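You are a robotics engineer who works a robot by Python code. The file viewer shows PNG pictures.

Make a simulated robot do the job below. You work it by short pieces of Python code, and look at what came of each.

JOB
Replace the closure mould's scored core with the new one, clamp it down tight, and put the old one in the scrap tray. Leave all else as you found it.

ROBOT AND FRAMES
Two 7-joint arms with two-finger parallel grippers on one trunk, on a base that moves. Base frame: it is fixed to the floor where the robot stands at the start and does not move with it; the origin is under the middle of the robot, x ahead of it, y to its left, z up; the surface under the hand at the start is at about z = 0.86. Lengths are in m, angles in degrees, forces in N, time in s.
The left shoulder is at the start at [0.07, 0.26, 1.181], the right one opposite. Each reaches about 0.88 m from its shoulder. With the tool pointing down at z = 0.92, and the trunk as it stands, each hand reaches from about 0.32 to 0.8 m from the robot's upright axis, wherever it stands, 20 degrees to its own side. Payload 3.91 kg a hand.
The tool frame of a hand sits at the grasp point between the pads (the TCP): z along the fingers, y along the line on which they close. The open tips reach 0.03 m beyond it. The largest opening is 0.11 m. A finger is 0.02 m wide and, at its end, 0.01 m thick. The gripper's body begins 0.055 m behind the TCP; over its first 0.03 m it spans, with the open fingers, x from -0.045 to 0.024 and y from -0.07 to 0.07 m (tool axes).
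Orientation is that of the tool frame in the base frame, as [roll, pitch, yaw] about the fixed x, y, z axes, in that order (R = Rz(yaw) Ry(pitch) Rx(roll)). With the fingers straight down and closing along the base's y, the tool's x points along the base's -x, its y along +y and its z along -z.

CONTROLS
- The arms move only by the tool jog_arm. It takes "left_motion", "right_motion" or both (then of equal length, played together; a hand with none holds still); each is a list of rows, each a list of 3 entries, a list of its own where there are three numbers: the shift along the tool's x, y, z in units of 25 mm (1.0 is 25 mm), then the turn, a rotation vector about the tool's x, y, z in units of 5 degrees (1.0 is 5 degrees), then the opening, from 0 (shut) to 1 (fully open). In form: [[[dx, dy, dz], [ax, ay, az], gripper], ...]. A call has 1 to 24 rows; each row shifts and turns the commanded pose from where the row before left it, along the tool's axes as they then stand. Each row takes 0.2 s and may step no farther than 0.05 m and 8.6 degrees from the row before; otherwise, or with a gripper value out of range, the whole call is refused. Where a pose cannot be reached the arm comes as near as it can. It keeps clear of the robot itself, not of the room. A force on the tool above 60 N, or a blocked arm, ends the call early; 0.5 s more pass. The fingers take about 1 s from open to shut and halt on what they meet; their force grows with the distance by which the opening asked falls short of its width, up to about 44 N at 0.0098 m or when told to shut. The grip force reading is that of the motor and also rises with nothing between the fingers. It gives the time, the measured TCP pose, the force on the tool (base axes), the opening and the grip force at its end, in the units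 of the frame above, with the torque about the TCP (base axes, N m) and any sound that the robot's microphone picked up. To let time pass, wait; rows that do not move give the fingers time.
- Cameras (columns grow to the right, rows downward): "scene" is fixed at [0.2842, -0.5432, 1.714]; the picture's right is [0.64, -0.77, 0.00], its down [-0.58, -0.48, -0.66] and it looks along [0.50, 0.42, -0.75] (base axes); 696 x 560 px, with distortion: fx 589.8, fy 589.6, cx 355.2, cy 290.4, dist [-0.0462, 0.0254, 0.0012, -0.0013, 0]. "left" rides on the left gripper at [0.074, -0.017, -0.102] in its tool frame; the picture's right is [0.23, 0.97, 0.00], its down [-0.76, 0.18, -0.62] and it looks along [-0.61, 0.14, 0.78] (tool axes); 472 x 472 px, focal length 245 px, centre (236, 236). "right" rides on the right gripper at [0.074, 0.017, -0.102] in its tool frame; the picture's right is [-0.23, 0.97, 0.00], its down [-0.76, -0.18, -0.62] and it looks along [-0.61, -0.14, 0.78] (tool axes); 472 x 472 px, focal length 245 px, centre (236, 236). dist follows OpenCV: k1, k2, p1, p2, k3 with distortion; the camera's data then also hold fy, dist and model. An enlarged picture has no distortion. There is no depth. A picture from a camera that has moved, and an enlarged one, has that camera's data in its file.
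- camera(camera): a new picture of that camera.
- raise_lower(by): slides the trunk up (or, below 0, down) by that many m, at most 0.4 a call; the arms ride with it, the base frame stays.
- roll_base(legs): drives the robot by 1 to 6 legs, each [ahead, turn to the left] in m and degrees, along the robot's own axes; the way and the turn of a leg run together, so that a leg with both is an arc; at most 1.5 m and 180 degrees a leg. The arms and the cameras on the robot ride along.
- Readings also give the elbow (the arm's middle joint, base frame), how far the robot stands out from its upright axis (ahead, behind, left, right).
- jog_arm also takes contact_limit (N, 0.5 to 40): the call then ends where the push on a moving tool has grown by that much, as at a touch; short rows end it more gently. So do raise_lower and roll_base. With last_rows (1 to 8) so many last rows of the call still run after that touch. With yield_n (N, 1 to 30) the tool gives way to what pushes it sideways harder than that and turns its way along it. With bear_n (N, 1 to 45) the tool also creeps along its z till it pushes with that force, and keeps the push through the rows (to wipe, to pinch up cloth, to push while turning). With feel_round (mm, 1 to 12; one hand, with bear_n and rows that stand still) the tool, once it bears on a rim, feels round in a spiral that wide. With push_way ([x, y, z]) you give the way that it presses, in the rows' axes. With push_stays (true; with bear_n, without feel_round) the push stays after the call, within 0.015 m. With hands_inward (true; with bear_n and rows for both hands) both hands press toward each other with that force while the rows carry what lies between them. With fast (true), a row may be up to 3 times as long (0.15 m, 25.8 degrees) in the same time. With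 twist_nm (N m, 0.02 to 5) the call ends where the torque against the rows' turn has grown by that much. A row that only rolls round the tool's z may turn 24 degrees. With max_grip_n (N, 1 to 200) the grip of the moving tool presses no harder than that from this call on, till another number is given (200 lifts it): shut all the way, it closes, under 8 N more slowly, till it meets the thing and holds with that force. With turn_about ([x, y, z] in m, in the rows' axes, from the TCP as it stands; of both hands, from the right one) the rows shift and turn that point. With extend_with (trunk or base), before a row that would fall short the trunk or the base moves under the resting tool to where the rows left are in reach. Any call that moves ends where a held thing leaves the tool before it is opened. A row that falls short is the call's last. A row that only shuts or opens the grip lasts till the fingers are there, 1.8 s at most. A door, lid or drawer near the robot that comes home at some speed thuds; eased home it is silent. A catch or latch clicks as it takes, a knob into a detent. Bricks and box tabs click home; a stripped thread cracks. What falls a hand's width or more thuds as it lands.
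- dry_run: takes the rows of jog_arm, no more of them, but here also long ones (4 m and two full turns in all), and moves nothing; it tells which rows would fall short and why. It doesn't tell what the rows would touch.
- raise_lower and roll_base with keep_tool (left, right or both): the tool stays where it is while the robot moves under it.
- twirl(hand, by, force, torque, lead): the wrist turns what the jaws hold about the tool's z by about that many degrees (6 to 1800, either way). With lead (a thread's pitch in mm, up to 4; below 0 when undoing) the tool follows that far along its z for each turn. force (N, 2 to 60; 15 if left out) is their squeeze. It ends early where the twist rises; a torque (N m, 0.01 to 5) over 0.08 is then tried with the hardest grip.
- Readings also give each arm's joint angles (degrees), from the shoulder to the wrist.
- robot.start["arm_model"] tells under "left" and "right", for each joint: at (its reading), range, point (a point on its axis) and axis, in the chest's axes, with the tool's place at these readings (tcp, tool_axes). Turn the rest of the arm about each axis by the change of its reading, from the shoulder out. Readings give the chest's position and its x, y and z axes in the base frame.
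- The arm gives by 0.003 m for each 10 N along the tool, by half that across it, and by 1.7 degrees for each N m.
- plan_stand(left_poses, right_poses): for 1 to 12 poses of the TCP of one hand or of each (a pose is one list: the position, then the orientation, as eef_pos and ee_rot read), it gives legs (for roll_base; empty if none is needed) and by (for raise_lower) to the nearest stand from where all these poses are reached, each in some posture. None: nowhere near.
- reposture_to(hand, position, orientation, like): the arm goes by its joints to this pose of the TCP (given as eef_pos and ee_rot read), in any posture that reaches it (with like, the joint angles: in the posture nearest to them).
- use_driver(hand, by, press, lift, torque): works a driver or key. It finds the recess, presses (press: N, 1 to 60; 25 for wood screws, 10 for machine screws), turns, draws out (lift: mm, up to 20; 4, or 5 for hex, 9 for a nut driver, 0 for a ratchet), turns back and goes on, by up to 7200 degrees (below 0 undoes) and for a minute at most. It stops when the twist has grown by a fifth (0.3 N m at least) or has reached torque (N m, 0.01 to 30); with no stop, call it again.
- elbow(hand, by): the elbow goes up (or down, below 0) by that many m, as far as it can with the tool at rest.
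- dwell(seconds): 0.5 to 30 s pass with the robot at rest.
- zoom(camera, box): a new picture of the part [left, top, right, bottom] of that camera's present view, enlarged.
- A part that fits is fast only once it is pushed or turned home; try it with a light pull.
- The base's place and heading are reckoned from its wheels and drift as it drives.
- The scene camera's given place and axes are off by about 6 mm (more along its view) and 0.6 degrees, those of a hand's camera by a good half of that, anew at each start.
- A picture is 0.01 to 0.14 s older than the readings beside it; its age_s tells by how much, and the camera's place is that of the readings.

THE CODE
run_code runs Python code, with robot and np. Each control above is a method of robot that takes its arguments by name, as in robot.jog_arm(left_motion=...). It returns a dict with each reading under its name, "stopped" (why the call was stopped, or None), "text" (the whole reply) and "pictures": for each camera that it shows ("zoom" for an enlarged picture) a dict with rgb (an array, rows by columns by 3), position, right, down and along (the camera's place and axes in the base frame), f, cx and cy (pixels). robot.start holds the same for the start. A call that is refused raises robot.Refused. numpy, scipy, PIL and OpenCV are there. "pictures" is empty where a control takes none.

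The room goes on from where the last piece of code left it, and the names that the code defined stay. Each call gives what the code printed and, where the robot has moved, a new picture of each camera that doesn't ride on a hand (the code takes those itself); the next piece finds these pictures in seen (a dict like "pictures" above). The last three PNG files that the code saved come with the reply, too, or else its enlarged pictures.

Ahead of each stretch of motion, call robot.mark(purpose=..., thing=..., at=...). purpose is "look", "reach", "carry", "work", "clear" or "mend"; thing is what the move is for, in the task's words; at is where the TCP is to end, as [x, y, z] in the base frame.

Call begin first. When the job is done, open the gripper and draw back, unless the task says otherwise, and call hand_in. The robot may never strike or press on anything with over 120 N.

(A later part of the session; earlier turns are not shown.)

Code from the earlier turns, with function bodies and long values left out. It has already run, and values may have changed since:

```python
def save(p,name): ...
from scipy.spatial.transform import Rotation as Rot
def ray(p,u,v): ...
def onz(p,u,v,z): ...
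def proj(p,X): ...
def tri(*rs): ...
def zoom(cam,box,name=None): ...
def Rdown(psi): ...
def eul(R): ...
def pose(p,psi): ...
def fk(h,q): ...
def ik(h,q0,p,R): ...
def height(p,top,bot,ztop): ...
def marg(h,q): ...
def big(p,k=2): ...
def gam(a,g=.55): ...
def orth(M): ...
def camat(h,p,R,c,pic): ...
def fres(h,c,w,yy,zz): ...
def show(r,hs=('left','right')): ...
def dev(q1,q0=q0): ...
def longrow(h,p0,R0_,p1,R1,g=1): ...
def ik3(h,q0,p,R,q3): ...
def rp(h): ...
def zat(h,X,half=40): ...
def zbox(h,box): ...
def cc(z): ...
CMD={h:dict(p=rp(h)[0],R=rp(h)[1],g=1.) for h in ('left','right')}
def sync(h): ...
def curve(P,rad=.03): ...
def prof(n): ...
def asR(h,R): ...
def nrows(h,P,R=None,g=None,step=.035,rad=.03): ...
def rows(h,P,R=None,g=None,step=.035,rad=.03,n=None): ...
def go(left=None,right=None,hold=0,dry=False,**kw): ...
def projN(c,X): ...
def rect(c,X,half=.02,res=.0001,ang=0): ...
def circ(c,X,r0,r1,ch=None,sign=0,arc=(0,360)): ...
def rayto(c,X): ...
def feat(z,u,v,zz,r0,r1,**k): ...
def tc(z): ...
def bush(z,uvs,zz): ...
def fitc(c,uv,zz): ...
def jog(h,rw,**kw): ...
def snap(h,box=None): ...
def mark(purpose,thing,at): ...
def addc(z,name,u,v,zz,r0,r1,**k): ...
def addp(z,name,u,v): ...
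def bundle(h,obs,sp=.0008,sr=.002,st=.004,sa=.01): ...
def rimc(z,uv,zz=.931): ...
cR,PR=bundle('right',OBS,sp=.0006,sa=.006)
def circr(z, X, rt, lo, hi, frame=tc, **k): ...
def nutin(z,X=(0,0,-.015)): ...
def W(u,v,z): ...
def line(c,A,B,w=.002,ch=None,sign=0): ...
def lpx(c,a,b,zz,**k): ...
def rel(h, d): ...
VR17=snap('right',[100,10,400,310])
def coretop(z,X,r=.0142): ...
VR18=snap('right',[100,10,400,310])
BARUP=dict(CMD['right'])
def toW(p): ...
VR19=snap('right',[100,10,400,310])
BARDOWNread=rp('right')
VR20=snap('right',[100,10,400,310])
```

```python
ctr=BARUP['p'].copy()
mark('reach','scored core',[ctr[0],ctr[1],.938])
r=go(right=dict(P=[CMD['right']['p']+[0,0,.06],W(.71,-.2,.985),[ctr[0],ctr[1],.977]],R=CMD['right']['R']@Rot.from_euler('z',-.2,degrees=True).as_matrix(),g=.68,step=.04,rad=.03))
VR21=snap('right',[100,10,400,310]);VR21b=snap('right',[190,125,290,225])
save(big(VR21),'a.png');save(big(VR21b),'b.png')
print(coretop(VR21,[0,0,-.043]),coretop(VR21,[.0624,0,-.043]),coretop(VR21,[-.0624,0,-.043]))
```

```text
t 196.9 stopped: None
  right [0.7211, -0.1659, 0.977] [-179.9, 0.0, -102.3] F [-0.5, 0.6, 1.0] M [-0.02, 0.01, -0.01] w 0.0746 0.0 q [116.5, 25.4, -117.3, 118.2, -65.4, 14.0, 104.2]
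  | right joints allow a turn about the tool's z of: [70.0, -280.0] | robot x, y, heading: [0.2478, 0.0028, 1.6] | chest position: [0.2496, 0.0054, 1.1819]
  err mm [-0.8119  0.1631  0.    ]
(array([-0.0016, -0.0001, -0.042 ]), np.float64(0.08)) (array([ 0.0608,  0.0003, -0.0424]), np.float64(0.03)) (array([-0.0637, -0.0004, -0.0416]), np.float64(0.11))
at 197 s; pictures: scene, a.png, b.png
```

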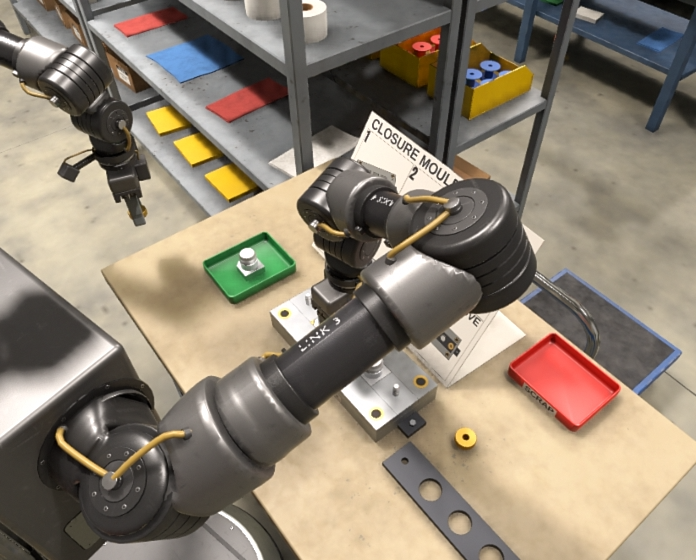

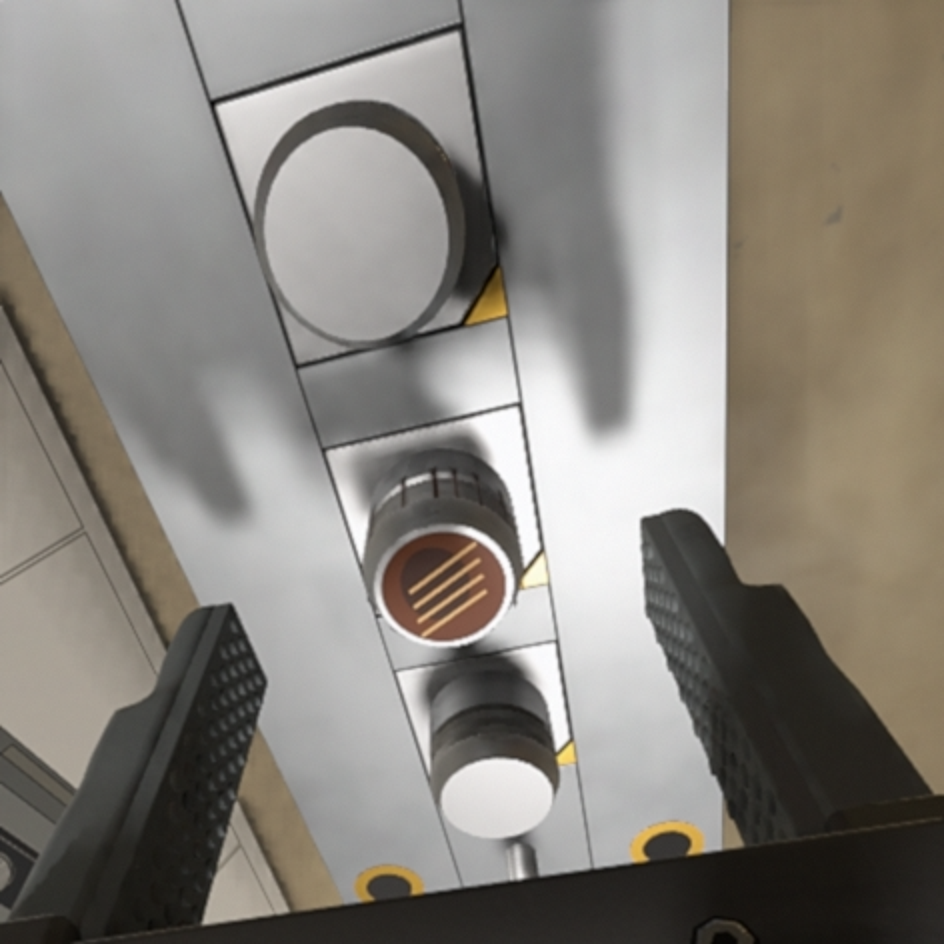

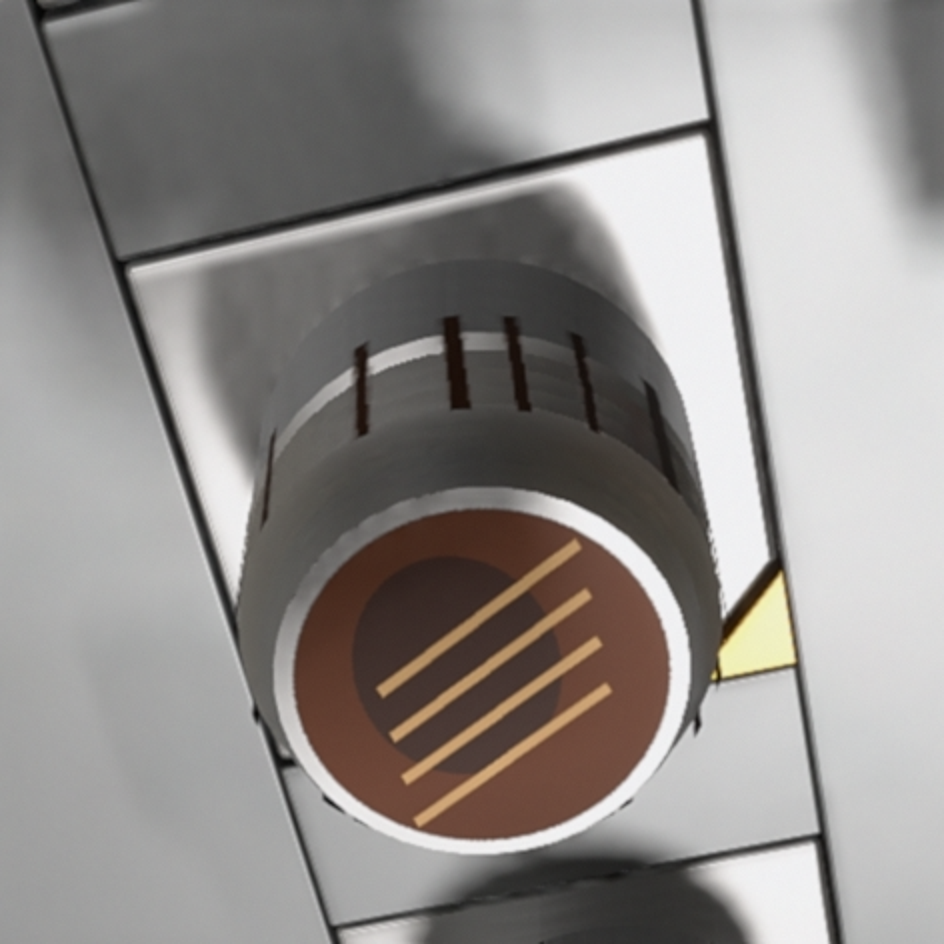

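```python
t=rel('right',[-.0016,0,-.038]);mark('reach','scored core',t)
r=go(right=dict(P=[t],g=.42,step=.013))
VR22=snap('right',[100,10,400,310]);a=coretop(VR22,[0,0,-.004]);print(a,coretop(VR22,[.0624,0,-.004]))
assert np.linalg.norm(a[0][:2])<.002
r=jog('right',[[[0,0,0],[0,0,0],0]])
POCK=dict(CMD['right']);POCKread=rp('right')
VR23=snap('right',[100,10,400,310]);VR23b=snap('right',[175,145,305,275]);print(coretop(VR23,[0,0,-.004]),coretop(VR23,[.0624,0,-.004]))
mark('carry','scored core',[.905,-.467,.915])
r=go(right=dict(P=[rel('right',[0,0,.025])],step=.005),contact_limit=18)
VR24=snap('right',[100,10,400,310]);VR24b=snap('right',[175,145,305,275]);print(coretop(VR24,[0,0,-.004]),coretop(VR24,[.0624,0,-.029]))
save(np.hstack([VR23['rgb'],VR23b['rgb']]),'a.png');save(np.hstack([VR24['rgb'],VR24b['rgb']]),'b.png')
```

```text
t 198.4 stopped: None
  right [0.7215, -0.1639, 0.9387] [-179.9, 0.0, -102.3] F [0.6, -0.5, -0.5] M [0.02, -0.02, -0.04] w 0.0456 0.0 q [111.8, 24.6, -118.5, 117.4, -64.2, 9.0, 104.0]
  | right joints allow a turn about the tool's z of: [70.0, -280.0] | robot x, y, heading: [0.2478, 0.0028, 1.6] | chest position: [0.2496, 0.0054, 1.1819]
  err mm [-0.8911  0.5621 -0.3031]
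(array([-0.0017,  0.0005, -0.0076]), np.float64(0.24)) (array([ 0.0629,  0.0008, -0.0054]), np.float64(0.03))
t 199.4 stopped: None
  right [0.7211, -0.1644, 0.9385] [-179.9, 0.0, -102.3] F [-0.9, -0.4, 0.6] M [0.08, 0.02, -0.01] w 0.0332 43.9 q [111.7, 24.7, -118.5, 117.5, -64.3, 9.0, 104.0]
  | right joints allow a turn about the tool's z of: [70.0, -280.0] | robot x, y, heading: [0.2478, 0.0028, 1.6] | chest position: [0.2496, 0.0053, 1.1819]
(array([ 0.0002,  0.0006, -0.0041]), np.float64(0.32)) (array([ 0.0625,  0.0012, -0.0046]), np.float64(0.03))
t 201.6 stopped: None
  right [0.7199, -0.1643, 0.9638] [-179.9, 0.0, -102.3] F [0.4, -0.1, -5.6] M [0.03, -0.01, 0.01] w 0.0332 44.2 q [115.2, 24.9, -118.0, 118.2, -64.7, 12.4, 104.5]
  | right joints allow a turn about the tool's z of: [70.0, -280.0] | robot x, y, heading: [0.2478, 0.0028, 1.6] | chest position: [0.2502, 0.0053, 1.1817]
  err mm [-2.3965  0.1862 -0.2029]
(array([ 0.0012,  0.0006, -0.0027]), np.float64(0.28)) (array([ 0.0633,  0.001 , -0.0302]), np.float64(0.03))
at 202 s; pictures: scene, a.png, b.png
```

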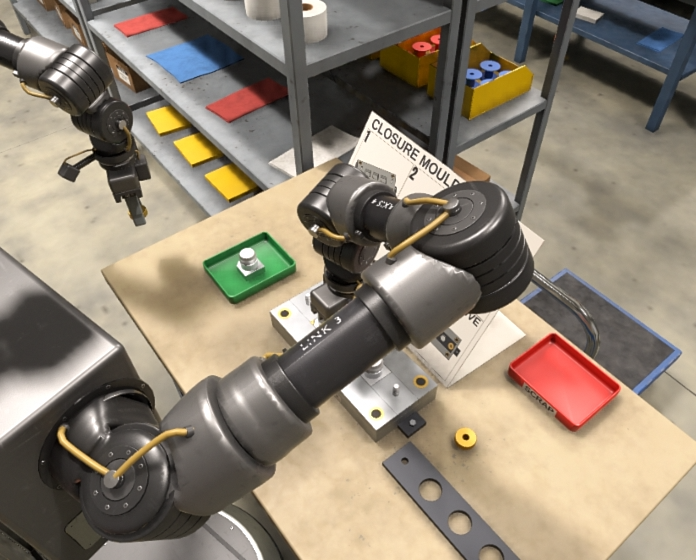

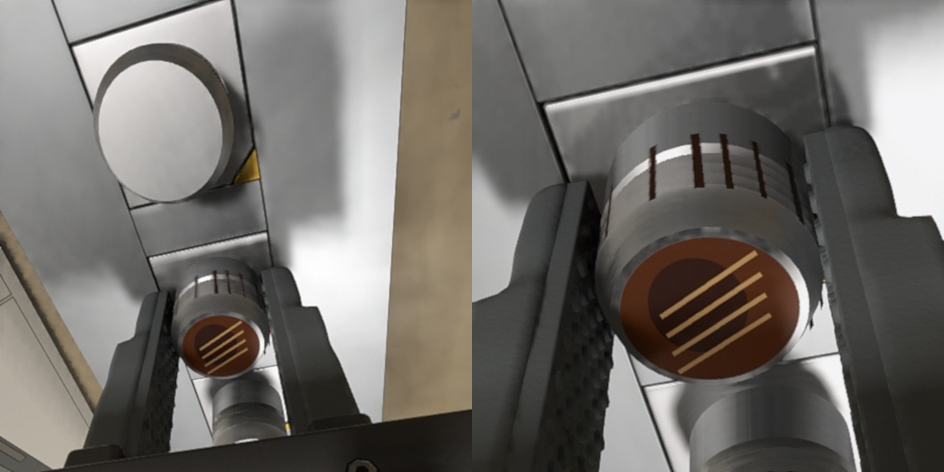

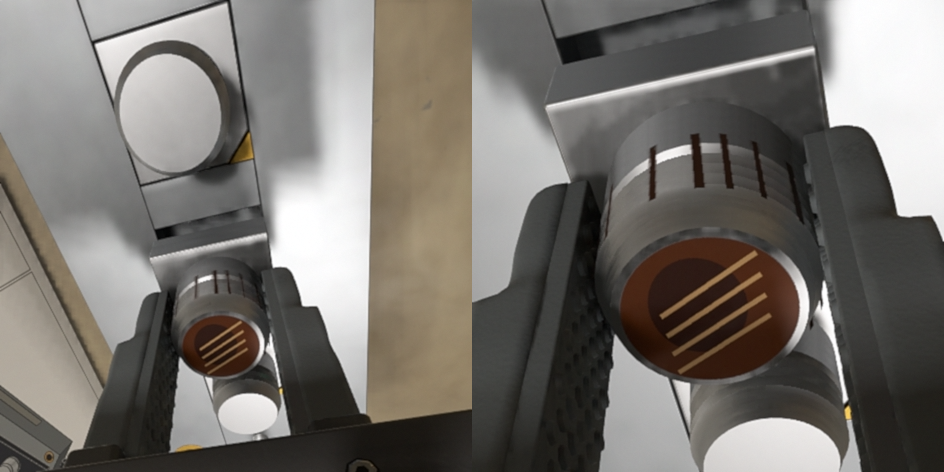

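```python
POCKUP=dict(CMD['right'])
p=CMD['right']['p']
r=go(right=dict(P=[[p[0],p[1],1.012],W(.79,-.24,1.0),[.905,-.466,.975],[.905,-.466,.935]],step=.038,rad=.04))
VR25=snap('right',[60,10,420,370]);save(big(VR25),'a.png');Zp=zoom('scene',[290,285,410,400],'b.png')
```

```text
t 205.9 stopped: None
  right [0.9046, -0.4642, 0.9351] [-179.9, 0.0, -102.3] F [-0.3, -0.4, -5.1] M [-0.02, 0.03, -0.03] w 0.0332 44.2 q [103.8, 32.4, -133.7, 47.1, -70.0, 32.8, 30.2]
  | right joints allow a turn about the tool's z of: [150.0, -210.0] | robot x, y, heading: [0.2478, 0.0028, 1.6] | chest position: [0.251, 0.0054, 1.1814]
  err mm [-0.4  1.8  0.1]
at 206 s; pictures: scene, a.png, b.png
```

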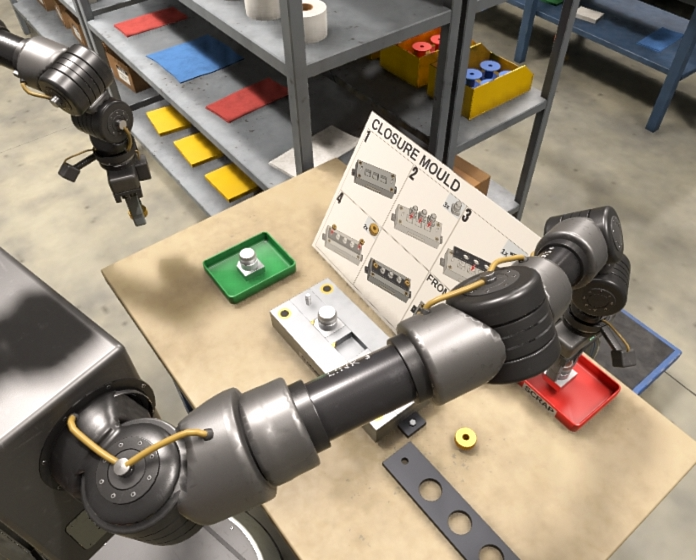

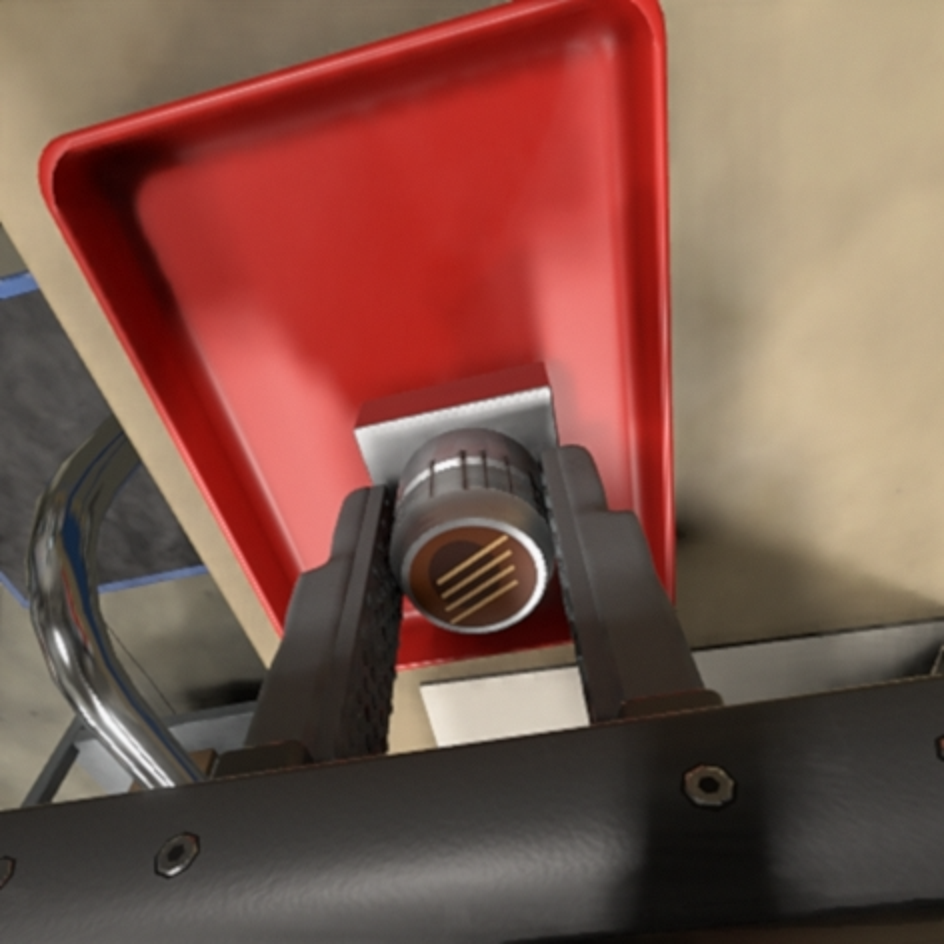

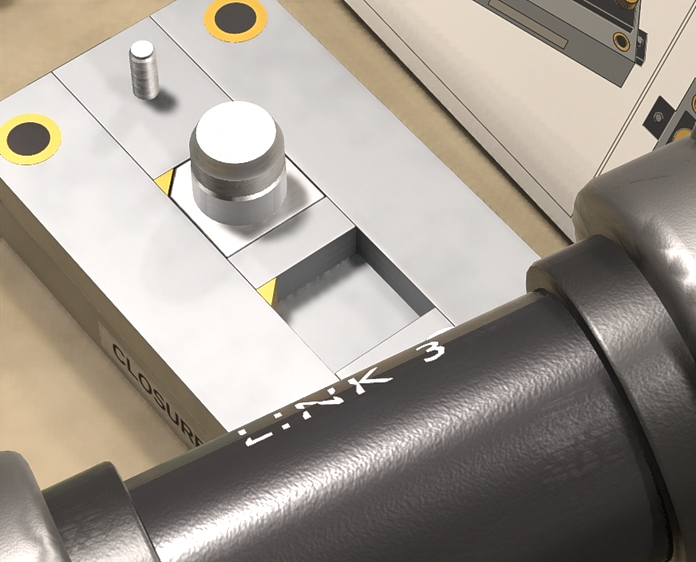

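```python
r=jog('right',[[[0,0,d/25],[0,0,0],0] for d in (5,5,5,3,2,2,2,2,2,2,2)],contact_limit=5)
assert r['stopped']
mark('clear','scored core',CMD['right']['p']+[0,0,.05])
r=jog('right',[[[0,0,0],[0,0,0],.55]])
VR26=snap('right',[60,10,420,370]);save(VR26,'a.png')
p=CMD['right']['p']
path=[[p[0],p[1],.985],W(.78,-.23,1.0),W(.735,-.05,1.0),[.757,.11,.995],[.761,.126,.955]]
go(right=dict(P=path,step=.045,rad=.05),dry=True)
go(right=dict(P=path[:-1]+[[.761,.128,.96],[.761,.128,.912]],step=.049,rad=.05),dry=True)
```

```text
t 208.0 stopped: stopped in row 8 (right hand): the force on the tool changed by as much as was asked; the commanded pose now lies on the row's line, as far along as the tool got
  right [0.904, -0.4654, 0.9143] [179.9, 0.0, -102.1] F [0.9, 0.5, -4.2] M [-0.01, -0.03, -0.01] w 0.0332 44.2 q [101.5, 32.5, -133.0, 46.5, -68.4, 31.9, 30.5]
  | right joints allow a turn about the tool's z of: [150.0, -210.0] | robot x, y, heading: [0.2478, 0.0028, 1.6] | chest position: [0.2507, 0.0054, 1.1814] | stopped in row 8 (right hand): the force on the tool changed by as much as was asked; the commanded pose now lies on the row's line, as far along as the tool got
t 208.7 stopped: None
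  right [0.9041, -0.465, 0.9144] [179.9, 0.0, -102.1] F [-0.3, 0.6, 0.2] M [0.01, 0.0, 0.0] w 0.0603 0.0 q [101.4, 32.5, -132.9, 46.5, -68.4, 31.8, 30.5]
  | right joints allow a turn about the tool's z of: [150.0, -210.0] | robot x, y, heading: [0.2478, 0.0028, 1.6] | chest position: [0.2506, 0.0056, 1.1815]
DRY 20 every row is in reach
DRY 20 every row is in reach
at 209 s; pictures: scene, a.png
```

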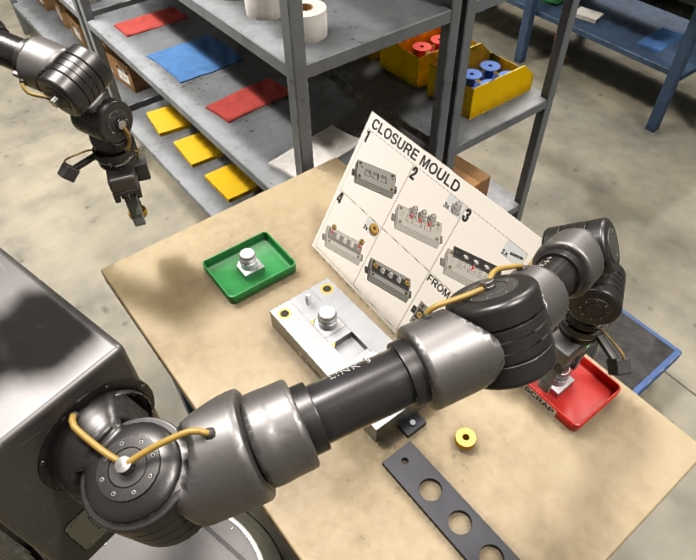

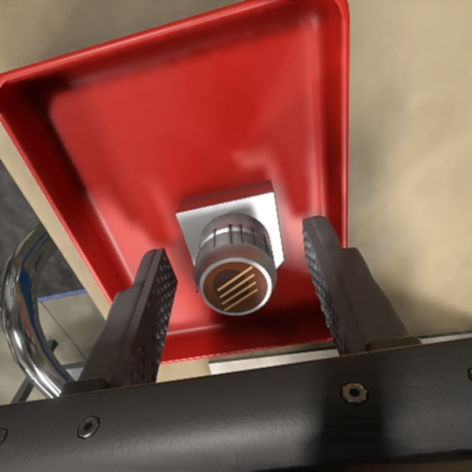

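```python
mark('reach','new core',[.761,.127,.914])
r=go(right=dict(P=path,R=257.7,g=.68,step=.045,rad=.05))
VR27=snap('right',[100,10,400,310]);VR27b=snap('right',[185,120,295,230])
save(VR27,'a.png');save(big(VR27b),'b.png')
print(coretop(VR27b,[0,0,-.043]),coretop(VR21b,[0,0,-.043]))
```

```text
t 214.0 stopped: None
  right [0.7588, 0.1252, 0.9538] [179.9, 0.1, -102.1] F [0.2, -0.4, 0.7] M [-0.01, -0.01, -0.01] w 0.0739 0.1 q [109.0, -19.4, -115.9, 68.6, -65.6, 28.1, 104.1]
  | right joints allow a turn about the tool's z of: [70.0, -70.0] | robot x, y, heading: [0.2478, 0.0028, 1.6] | chest position: [0.2505, 0.0059, 1.1815]
  err mm [-2.2 -0.8 -1.2]
(array([-0.0015,  0.    , -0.0447]), np.float64(0.03)) (array([-0.0021, -0.0001, -0.0425]), np.float64(0.02))
at 214 s; pictures: scene, a.png, b.png
```

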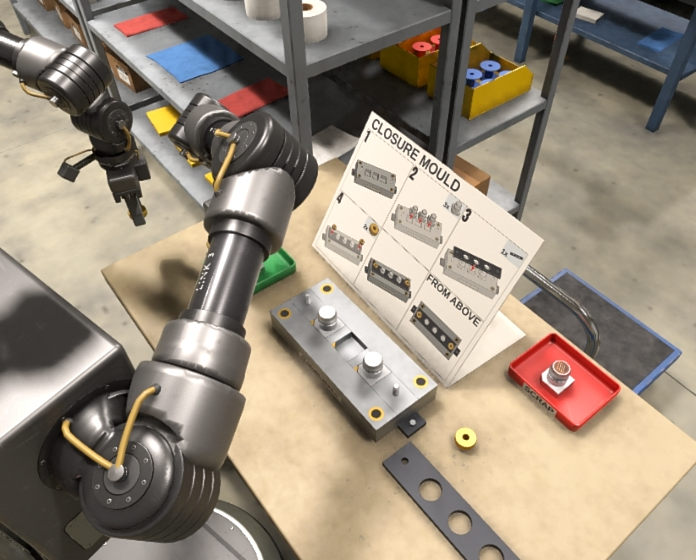

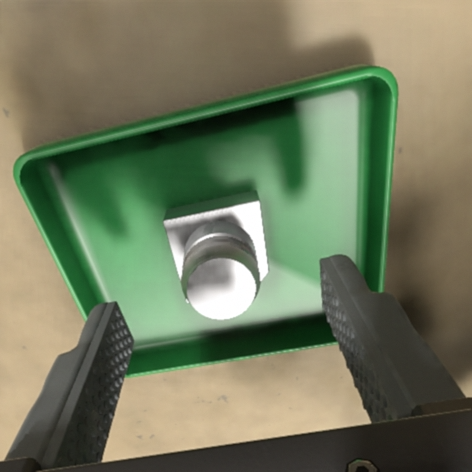

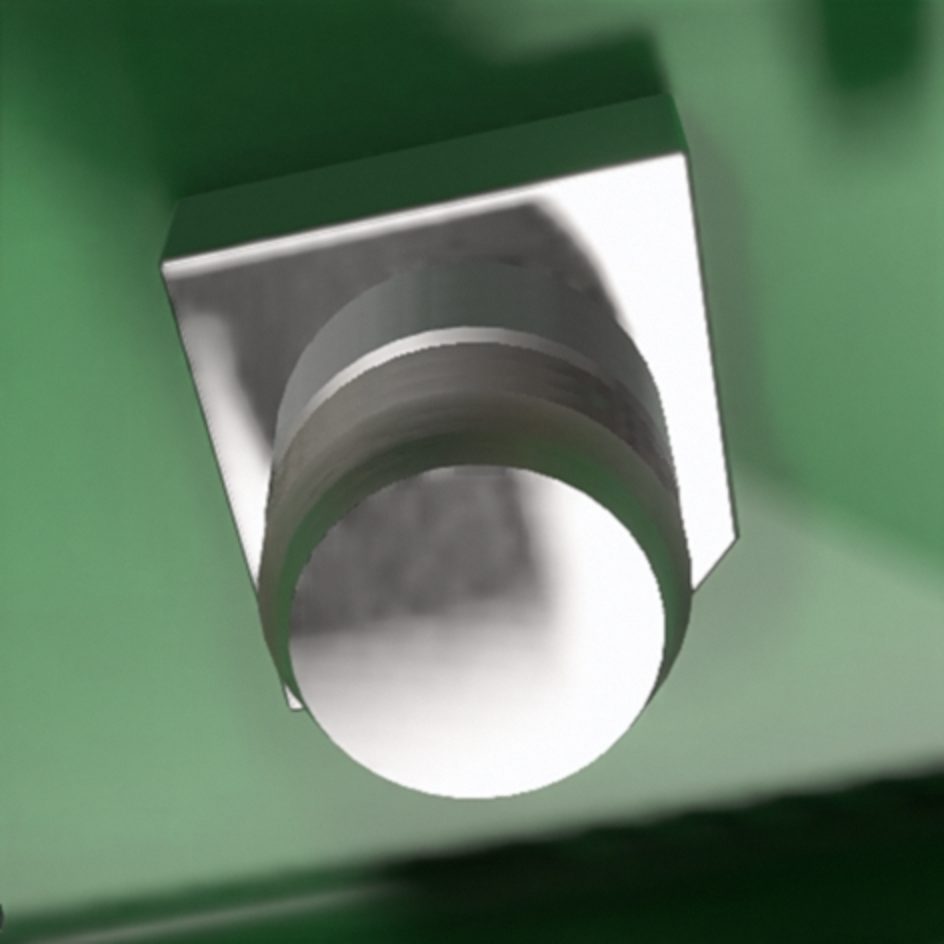

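```python
def footfit(z,a,b,zz):
    c=tc(z);A,B=onz(c,*a,zz),onz(c,*b,zz);d=B-A
    l=line(c,A+.08*d,B-.08*d,.001,sign=-1)
    return A,B,round(np.linalg.norm(d),4),l[2],l[3],(l[0]+l[1])/2
print('new',footfit(VR27b,(80.5,132),(343.5,75.5),-.0447-.031))
print('old',footfit(VR21b,(63,132.5),(353.5,66),-.0425-.031))
c=tc(VR27b);print(lpx(c,(345,90),(368,260),-.0757,w=.001),lpx(c,(85,145),(125,280),-.0757,w=.001))
t=rel('right',[-.001,0,-.0402]);mark('reach','new core',t)
r=go(right=dict(P=[t],g=.42,step=.013))
VR28=snap('right',[175,145,305,275]);a=coretop(VR28,[0,0,-.004]);print(a)
assert np.linalg.norm(a[0][:2])<.003
r=jog('right',[[[0,0,0],[0,0,0],0]])
VR29=snap('right',[175,145,305,275]);print(coretop(VR29,[0,0,-.004]),coretop(VR24b,[0,0,-.004]))
save(np.hstack([VR24b['rgb'],VR29['rgb']]),'a.png')
```

```text
new (array([ 0.0213,  0.021 , -0.0757]), array([ 0.0206, -0.0224, -0.0757]), np.float64(0.0434), -91.08, 0.007, array([ 0.021 , -0.0007, -0.0757]))
old (array([ 0.0205,  0.0213, -0.0735]), array([ 0.0204, -0.0221, -0.0735]), np.float64(0.0434), -89.78, 0.007, array([ 0.0204, -0.0004, -0.0735]))
(array([ 0.0183, -0.0221, -0.0757]), array([-0.0119, -0.0215, -0.0757]), 178.92, 0.01) (array([ 0.019 ,  0.0211, -0.0757]), array([-0.006 ,  0.0215, -0.0757]), 178.95, 0.008)
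t 215.7 stopped: None
  right [0.7593, 0.1267, 0.9127] [-179.8, -0.1, -102.1] F [-1.2, -0.5, 0.1] M [0.03, -0.01, 0.02] w 0.0463 0.1 q [104.3, -20.4, -118.0, 67.0, -64.1, 24.7, 103.8]
  | right joints allow a turn about the tool's z of: [80.0, -60.0] | robot x, y, heading: [0.2478, 0.0028, 1.6] | chest position: [0.2502, 0.0054, 1.181]
  err mm [-1.913 -0.277 -2.1  ]
(array([-0.0001, -0.0004, -0.0037]), np.float64(0.07))
t 216.7 stopped: None
  right [0.7595, 0.1272, 0.9126] [-179.9, -0.2, -102.1] F [-1.4, 0.4, -0.3] M [0.01, -0.01, 0.0] w 0.033 43.4 q [104.3, -20.5, -118.0, 66.8, -64.2, 24.9, 103.7]
  | right joints allow a turn about the tool's z of: [80.0, -60.0] | robot x, y, heading: [0.2478, 0.0028, 1.6] | chest position: [0.2503, 0.0054, 1.181]
(array([ 0.0016,  0.0006, -0.0014]), np.float64(0.23)) (array([-0.0038,  0.0006, -0.0088]), np.float64(0.24))
at 217 s; pictures: scene, a.png
```

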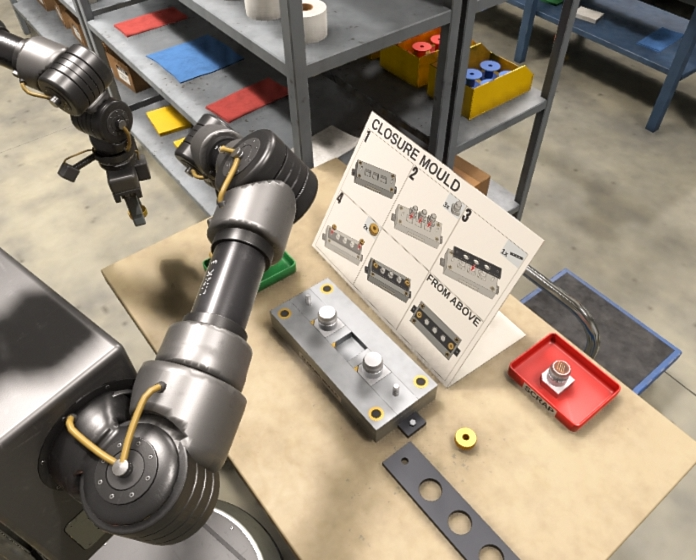

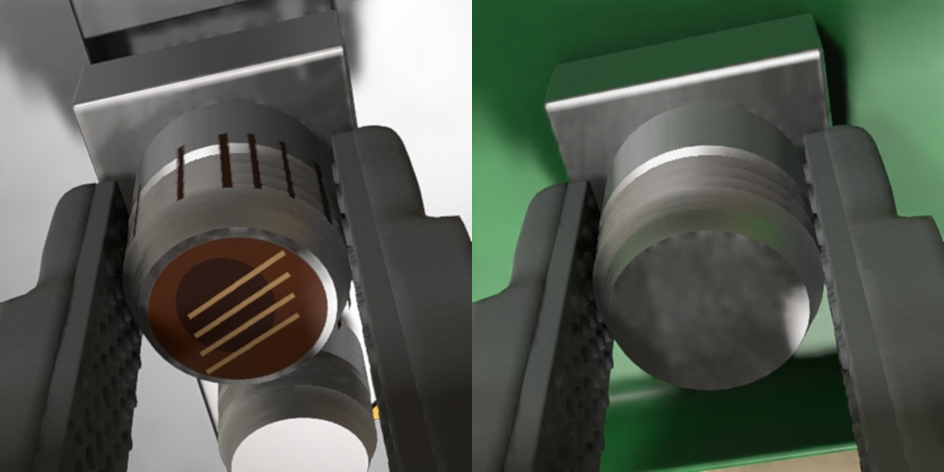

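```python
p=CMD['right']['p'];t=POCKUP['p'].copy()
mark('carry','new core',POCK['p'])
r=go(right=dict(P=[[p[0],p[1],1.012],[t[0],t[1],1.012],t],R=258.8,step=.034,rad=.022))
VR30=snap('right',[100,10,400,310]);VR30b=snap('right',[175,130,305,260])
save(np.hstack([VR24['rgb'],VR30['rgb']]),'a.png');save(big(VR30b),'b.png')
print(coretop(VR30,[.0624,0,-.029]),coretop(VR24,[.0624,0,-.029]),coretop(VR23,[.0624,0,-.004]))
print('old',footfit(VR24b,(74,107),(343,45),-.0356))
print('new',footfit(VR30b,(73,104+54.5),(348,47+54.5),-.0346))
for z in (VR24,VR30):
    c=tc(z);print(line(c,[-.0,-.0645,-.0612],[.085,-.0645,-.0612],.004))
```

```text
t 220.2 stopped: None
  right [0.7225, -0.163, 0.9627] [-179.8, 0.0, -101.1] F [-0.3, 0.6, -4.4] M [0.01, 0.02, -0.02] w 0.033 44.0 q [113.5, 25.4, -115.4, 117.7, -67.3, 11.7, 103.0]
  | right joints allow a turn about the tool's z of: [70.0, -280.0] | robot x, y, heading: [0.2478, 0.0028, 1.6] | chest position: [0.2515, 0.0063, 1.1818]
  err mm [ 0.2035  1.4862 -1.3029]
(array([ 0.0636, -0.0019, -0.0299]), np.float64(0.03)) (array([ 0.0633,  0.001 , -0.0302]), np.float64(0.03)) (array([ 0.0625,  0.0012, -0.0046]), np.float64(0.03))
old (array([ 0.022 ,  0.0216, -0.0356]), array([ 0.0225, -0.0213, -0.0356]), np.float64(0.0429), -89.81, 0.006, array([ 0.0224,  0.0002, -0.0356]))
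new (array([ 0.0229,  0.0213, -0.0346]), array([ 0.0224, -0.0219, -0.0346]), np.float64(0.0432), -91.19, 0.007, array([ 0.0226, -0.0003, -0.0346]))
(array([-0.    , -0.0645, -0.0612]), array([ 0.085 , -0.064 , -0.0612]), 0.36, 0.043)
(array([ 0.    , -0.0665, -0.0612]), array([ 0.085 , -0.0675, -0.0612]), -0.62, 0.038)
at 220 s; pictures: scene, a.png, b.png
```

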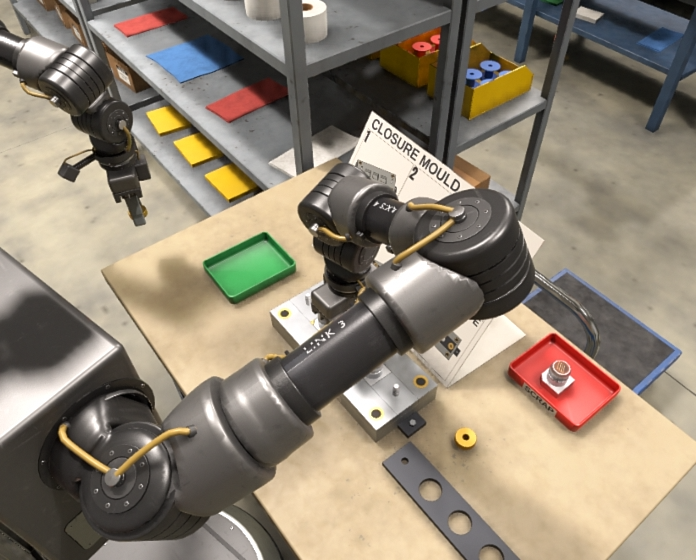

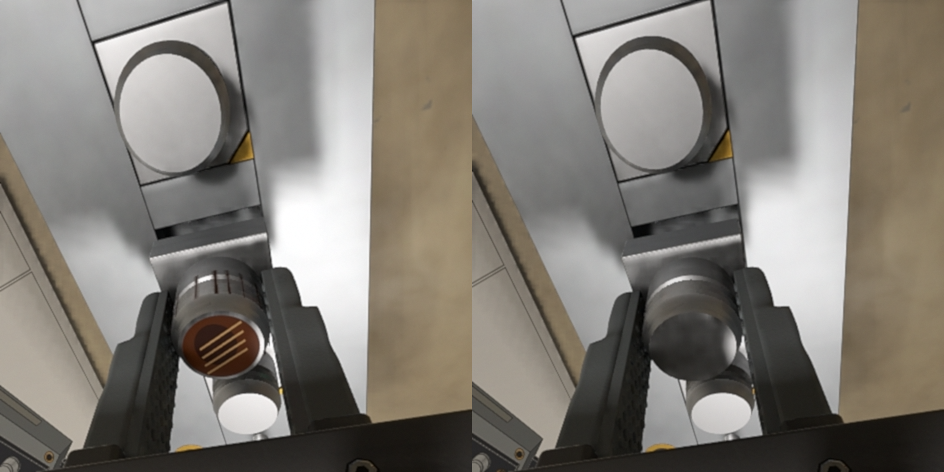

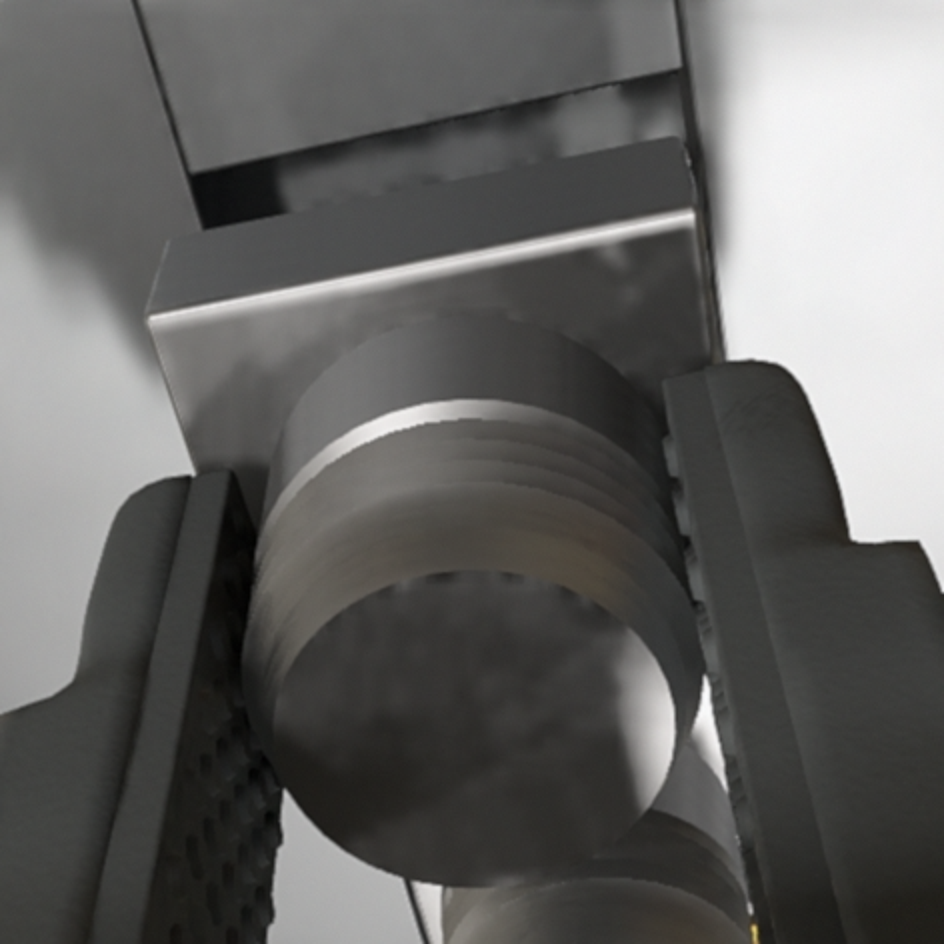

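```python
def sq(z,a,b,wid):
    c=tc(z);A,B=onz(c,*a,-.04),onz(c,*b,-.04);k=wid/np.linalg.norm(A-B);A,B=[c['position']+(X-c['position'])*k for X in (A,B)]
    d=(B-A)/wid;return (A+B)/2+np.array([d[1],-d[0],0])*wid/2,np.degrees(np.arctan2(d[1],d[0]))+90
c=tc(VR21b);print('pocket w',np.linalg.norm(onz(c,58.5,128.5,-.0738)-onz(c,357,60,-.0738)))
print('foot',sq(VR30b,(74,159.5),(347.5,103.5),.0434),'old foot',sq(VR24b,(74,106),(343.5,45),.0434))
for w in (.0444,.0448): print('pocket',sq(VR30b,(95,87),(341,34.5),w))
c=tc(VR30b);print(lpx(c,(105,85),(330,36.5),-.0612,w=.001))
c=tc(VR24b);print(lpx(c,(90,38),(250,4),-.0615,w=.001),onz(c,84,39,-.0615))
c=tc(VR23b);print(lpx(c,(80,101),(335,43),-.0359,w=.001,sign=1),footfit(VR23b,(74,107),(343,45),-.0356))
```

```text
pocket w 0.044534437641204586
foot (array([ 0.0003,  0.0002, -0.0357]), np.float64(-0.838566802607815)) old foot (array([-0.    ,  0.0001, -0.0371]), np.float64(0.3686717444694949))
pocket (array([ 0.0015, -0.0014, -0.0619]), np.float64(-0.9197001276050116))
pocket (array([ 0.0008, -0.0013, -0.0633]), np.float64(-0.9197001276050116))
(array([ 0.0244,  0.0184, -0.0612]), array([ 0.0239, -0.022 , -0.0612]), -90.74, 0.019)
(array([ 0.0237,  0.0215, -0.0615]), array([ 0.0238, -0.0078, -0.0615]), -89.67, 0.019) [ 0.0235  0.0227 -0.0615]
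(array([ 0.0231,  0.0204, -0.0359]), array([ 0.0233, -0.0202, -0.0359]), -89.78, 0.017) (array([ 0.022 ,  0.0216, -0.0356]), array([ 0.0225, -0.0213, -0.0356]), np.float64(0.0429), -89.85, 0.007, array([ 0.0224,  0.0002, -0.0356]))
at 220 s; pictures: none, as the robot has not moved
```

```python
r=go(right=dict(P=[rel('right',[.0008,-.0016,-.008])],step=.005))
VR31=snap('right',[100,10,400,310]);VR31b=snap('right',[175,130,305,260]);save(big(VR31b),'b.png')
a=coretop(VR31,[.0624,0,-.022])[0];b=coretop(VR30,[.0624,0,-.029])[0]
print(a,'left to go',a-b+[.0009,-.0016,0])
```

```text
t 220.9 stopped: None
  right [0.7207, -0.1639, 0.9555] [-179.8, 0.0, -101.1] F [-0.4, -0.4, -5.1] M [0.04, 0.0, 0.01] w 0.033 44.0 q [112.5, 25.6, -115.7, 118.2, -67.0, 10.4, 103.3]
  | right joints allow a turn about the tool's z of: [70.0, -280.0] | robot x, y, heading: [0.2478, 0.0028, 1.6] | chest position: [0.2518, 0.0067, 1.1818]
  err mm [ 0.1284  1.0601 -0.5029]
[ 0.0621 -0.0001 -0.0208] left to go [-0.0006  0.0002  0.0091]
at 221 s; pictures: scene, b.png
```

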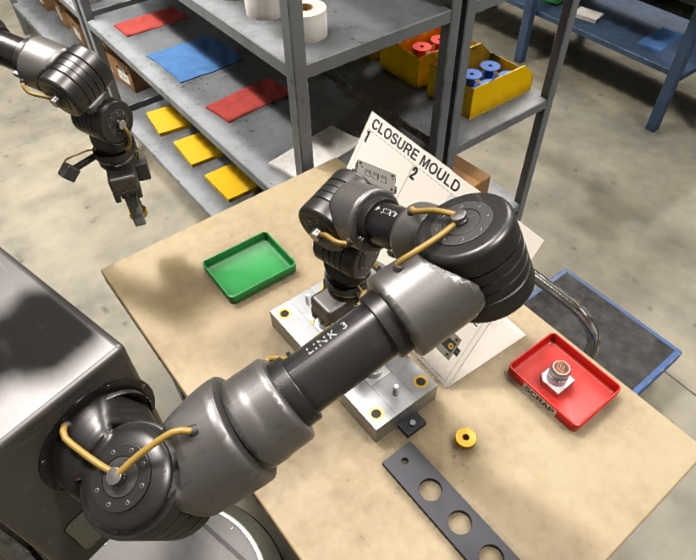

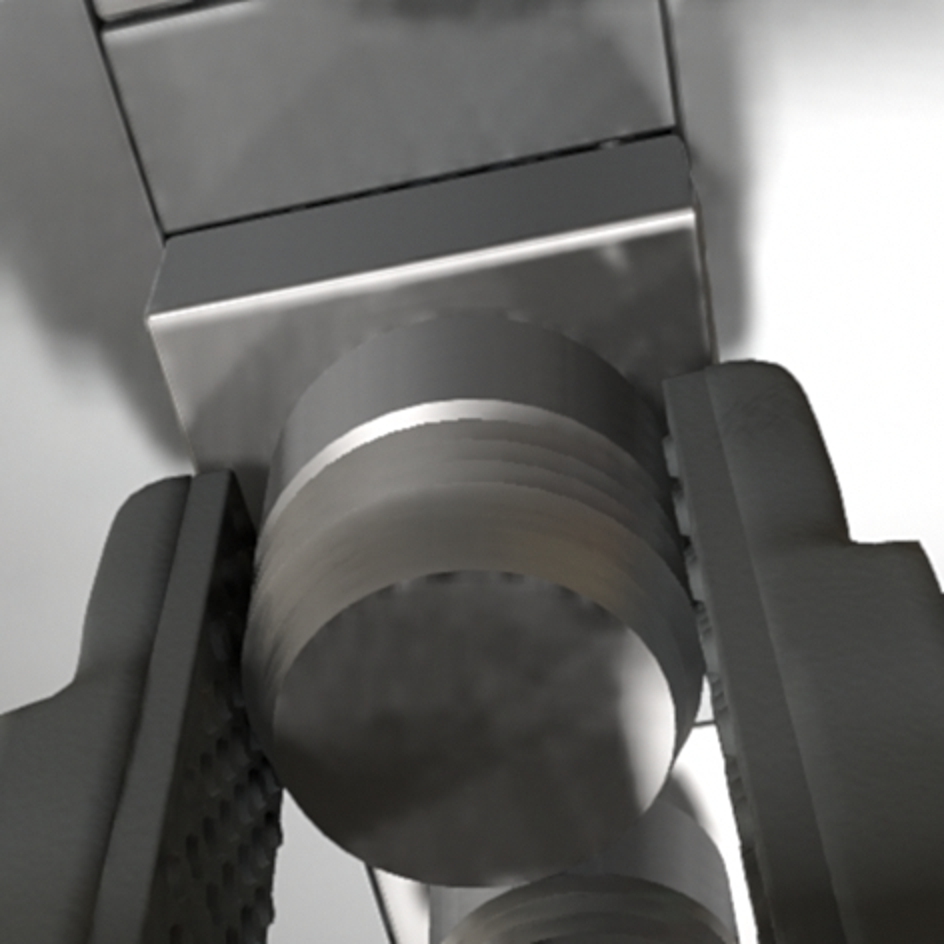

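```python
r=jog('right',[[[-.5/25,-.1/25,.5/25],[0,0,0],0]]+[[[0,0,d/25],[0,0,0],0] for d in (1.5,1.5,2,3,3,3,2,2,2,2)],contact_limit=10)
VR32=snap('right',[100,10,400,310]);VR32b=snap('right',[175,130,305,260]);save(big(VR32b),'b.png')
print(coretop(VR32,[.0624,0,r['right_eef_pos'][2]*-1+.9345]))
```

```text
t 223.8 stopped: stopped in row 11 (right hand): the force on the tool changed by as much as was asked; the commanded pose now lies on the row's line, as far along as the tool got
  right [0.7211, -0.1638, 0.9371] [-179.8, 0.0, -101.1] F [2.1, 1.3, -2.0] M [0.06, 0.05, 0.05] w 0.033 44.6 q [110.2, 25.3, -116.2, 117.6, -66.5, 8.1, 102.8]
  | right joints allow a turn about the tool's z of: [70.0, -280.0] | robot x, y, heading: [0.2478, 0.0028, 1.6] | chest position: [0.2509, 0.005, 1.1823] | stopped in row 11 (right hand): the force on the tool changed by as much as was asked; the commanded pose now lies on the row's line, as far along as the tool got
(array([ 0.0627,  0.0001, -0.0032]), np.float64(0.03))
at 224 s; pictures: scene, b.png
```

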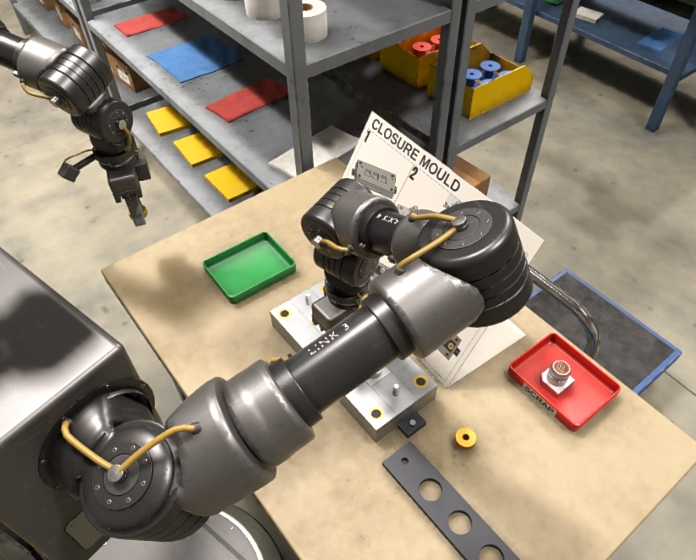

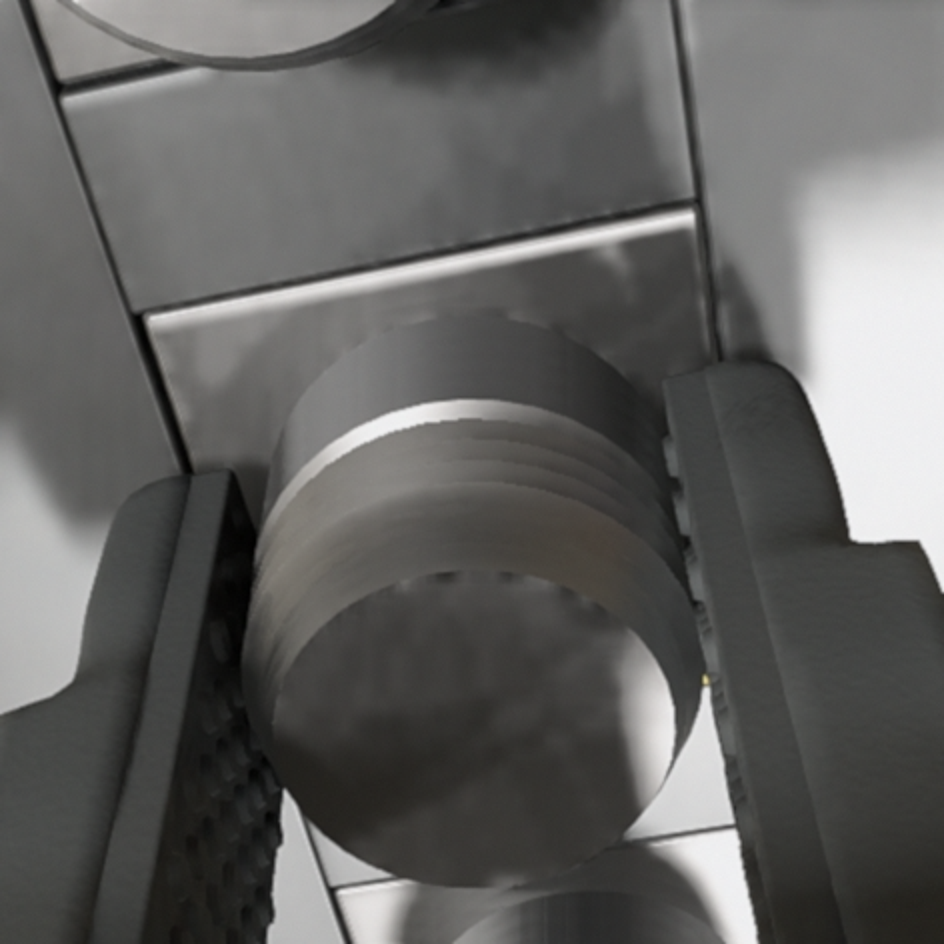

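```python
Rkeep=Rdown(258.8);CMD['right']['R']=Rkeep
SEAT=dict(CMD['right'])
mark('clear','new core',CMD['right']['p']+[0,0,.05])
r=jog('right',[[[0,0,0],[0,0,0],.5]])
p=CMD['right']['p'];t=BARDOWNread[0]+[0,0,.002]
mark('reach','clamp bar',t)
r=go(right=dict(P=[[p[0],p[1],.99],W(.70,-.2,.984),t+[0,0,.055],t],R=257.6,g=.68,step=.04,rad=.025))
VR33=snap('right',[100,10,400,310]);Zm2=zoom('scene',[290,285,410,400],'b.png');save(np.hstack([VR20['rgb'],VR33['rgb']]),'a.png')
def barin(z,z0=-.021):
    c=tc(z);y=0
    for i in range(2):
        l1=line(c,[.012,y+.0287,z0],[.085,y+.0287,z0],.003 if i==0 else .0012);l2=line(c,[.012,y-.0287,z0],[.085,y-.0287,z0],.003 if i==0 else .0012)
        w=((l1[0]+l1[1])-(l2[0]+l2[1]))[1]/2;k=.0574/w;P0=c['position']
        m=P0+((l1[0]+l2[0])/2-P0)*k;z0=m[2];y=m[1]
    ang=(l1[2]+l2[2])/2
    h=circ(c,[.0624,y,z0],.016,.0205,sign=1)
    return dict(y=round(y-.012*np.radians(ang),4),z=round(z0,4),ang=(l1[2],l2[2]),hole=h[0],r=round(h[1],4),e=(l1[3],l2[3],round(h[2],2)))
for z in (VR17,VR18,VR19,VR20,VR33): print(barin(z))
```

```text
t 224.6 stopped: None
  right [0.721, -0.1648, 0.9373] [-179.8, 0.0, -101.1] F [0.0, 0.1, -0.2] M [0.03, -0.01, 0.02] w 0.0553 0.2 q [110.1, 25.4, -116.2, 117.7, -66.5, 8.1, 102.8]
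  | right joints allow a turn about the tool's z of: [70.0, -280.0] | robot x, y, heading: [0.2478, 0.0028, 1.6] | chest position: [0.2506, 0.0048, 1.1824]
t 227.8 stopped: None
  right [0.6034, -0.4715, 0.8928] [-179.7, -0.1, -102.0] F [-0.3, 0.3, 0.3] M [0.02, 0.0, 0.01] w 0.0754 0.0 q [122.4, 79.7, -133.5, 127.2, -77.4, -3.0, 58.9]
  | right joints allow a turn about the tool's z of: [110.0, -230.0] | robot x, y, heading: [0.2478, 0.0028, 1.6] | chest position: [0.2506, 0.0045, 1.182]
  err mm [ 1.3 -3.2  0.3]
{'y': np.float64(-0.0012), 'z': np.float64(-0.0176), 'ang': (0.06, 0.5), 'hole': array([ 0.0624,  0.0018, -0.0176]), 'r': np.float64(0.0182), 'e': (0.011, 0.23, np.float64(0.54))}
{'y': np.float64(0.0002), 'z': np.float64(-0.021), 'ang': (0.36, 0.14), 'hole': array([ 0.0626,  0.0007, -0.021 ]), 'r': np.float64(0.0175), 'e': (0.02, 0.032, np.float64(0.06))}
{'y': np.float64(-0.0009), 'z': np.float64(-0.0177), 'ang': (0.28, 0.29), 'hole': array([ 0.063 ,  0.0001, -0.0177]), 'r': np.float64(0.017), 'e': (0.025, 0.046, np.float64(0.06))}
{'y': np.float64(-0.0004), 'z': np.float64(-0.0176), 'ang': (0.34, 0.33), 'hole': array([ 0.0636,  0.0007, -0.0176]), 'r': np.float64(0.017), 'e': (0.019, 0.053, np.float64(0.06))}
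{'y': np.float64(-0.001), 'z': np.float64(-0.0197), 'ang': (0.08, 0.28), 'hole': array([ 0.0621, -0.    , -0.0197]), 'r': np.float64(0.017), 'e': (0.022, 0.072, np.float64(0.05))}
at 228 s; pictures: scene, b.png, a.png
```

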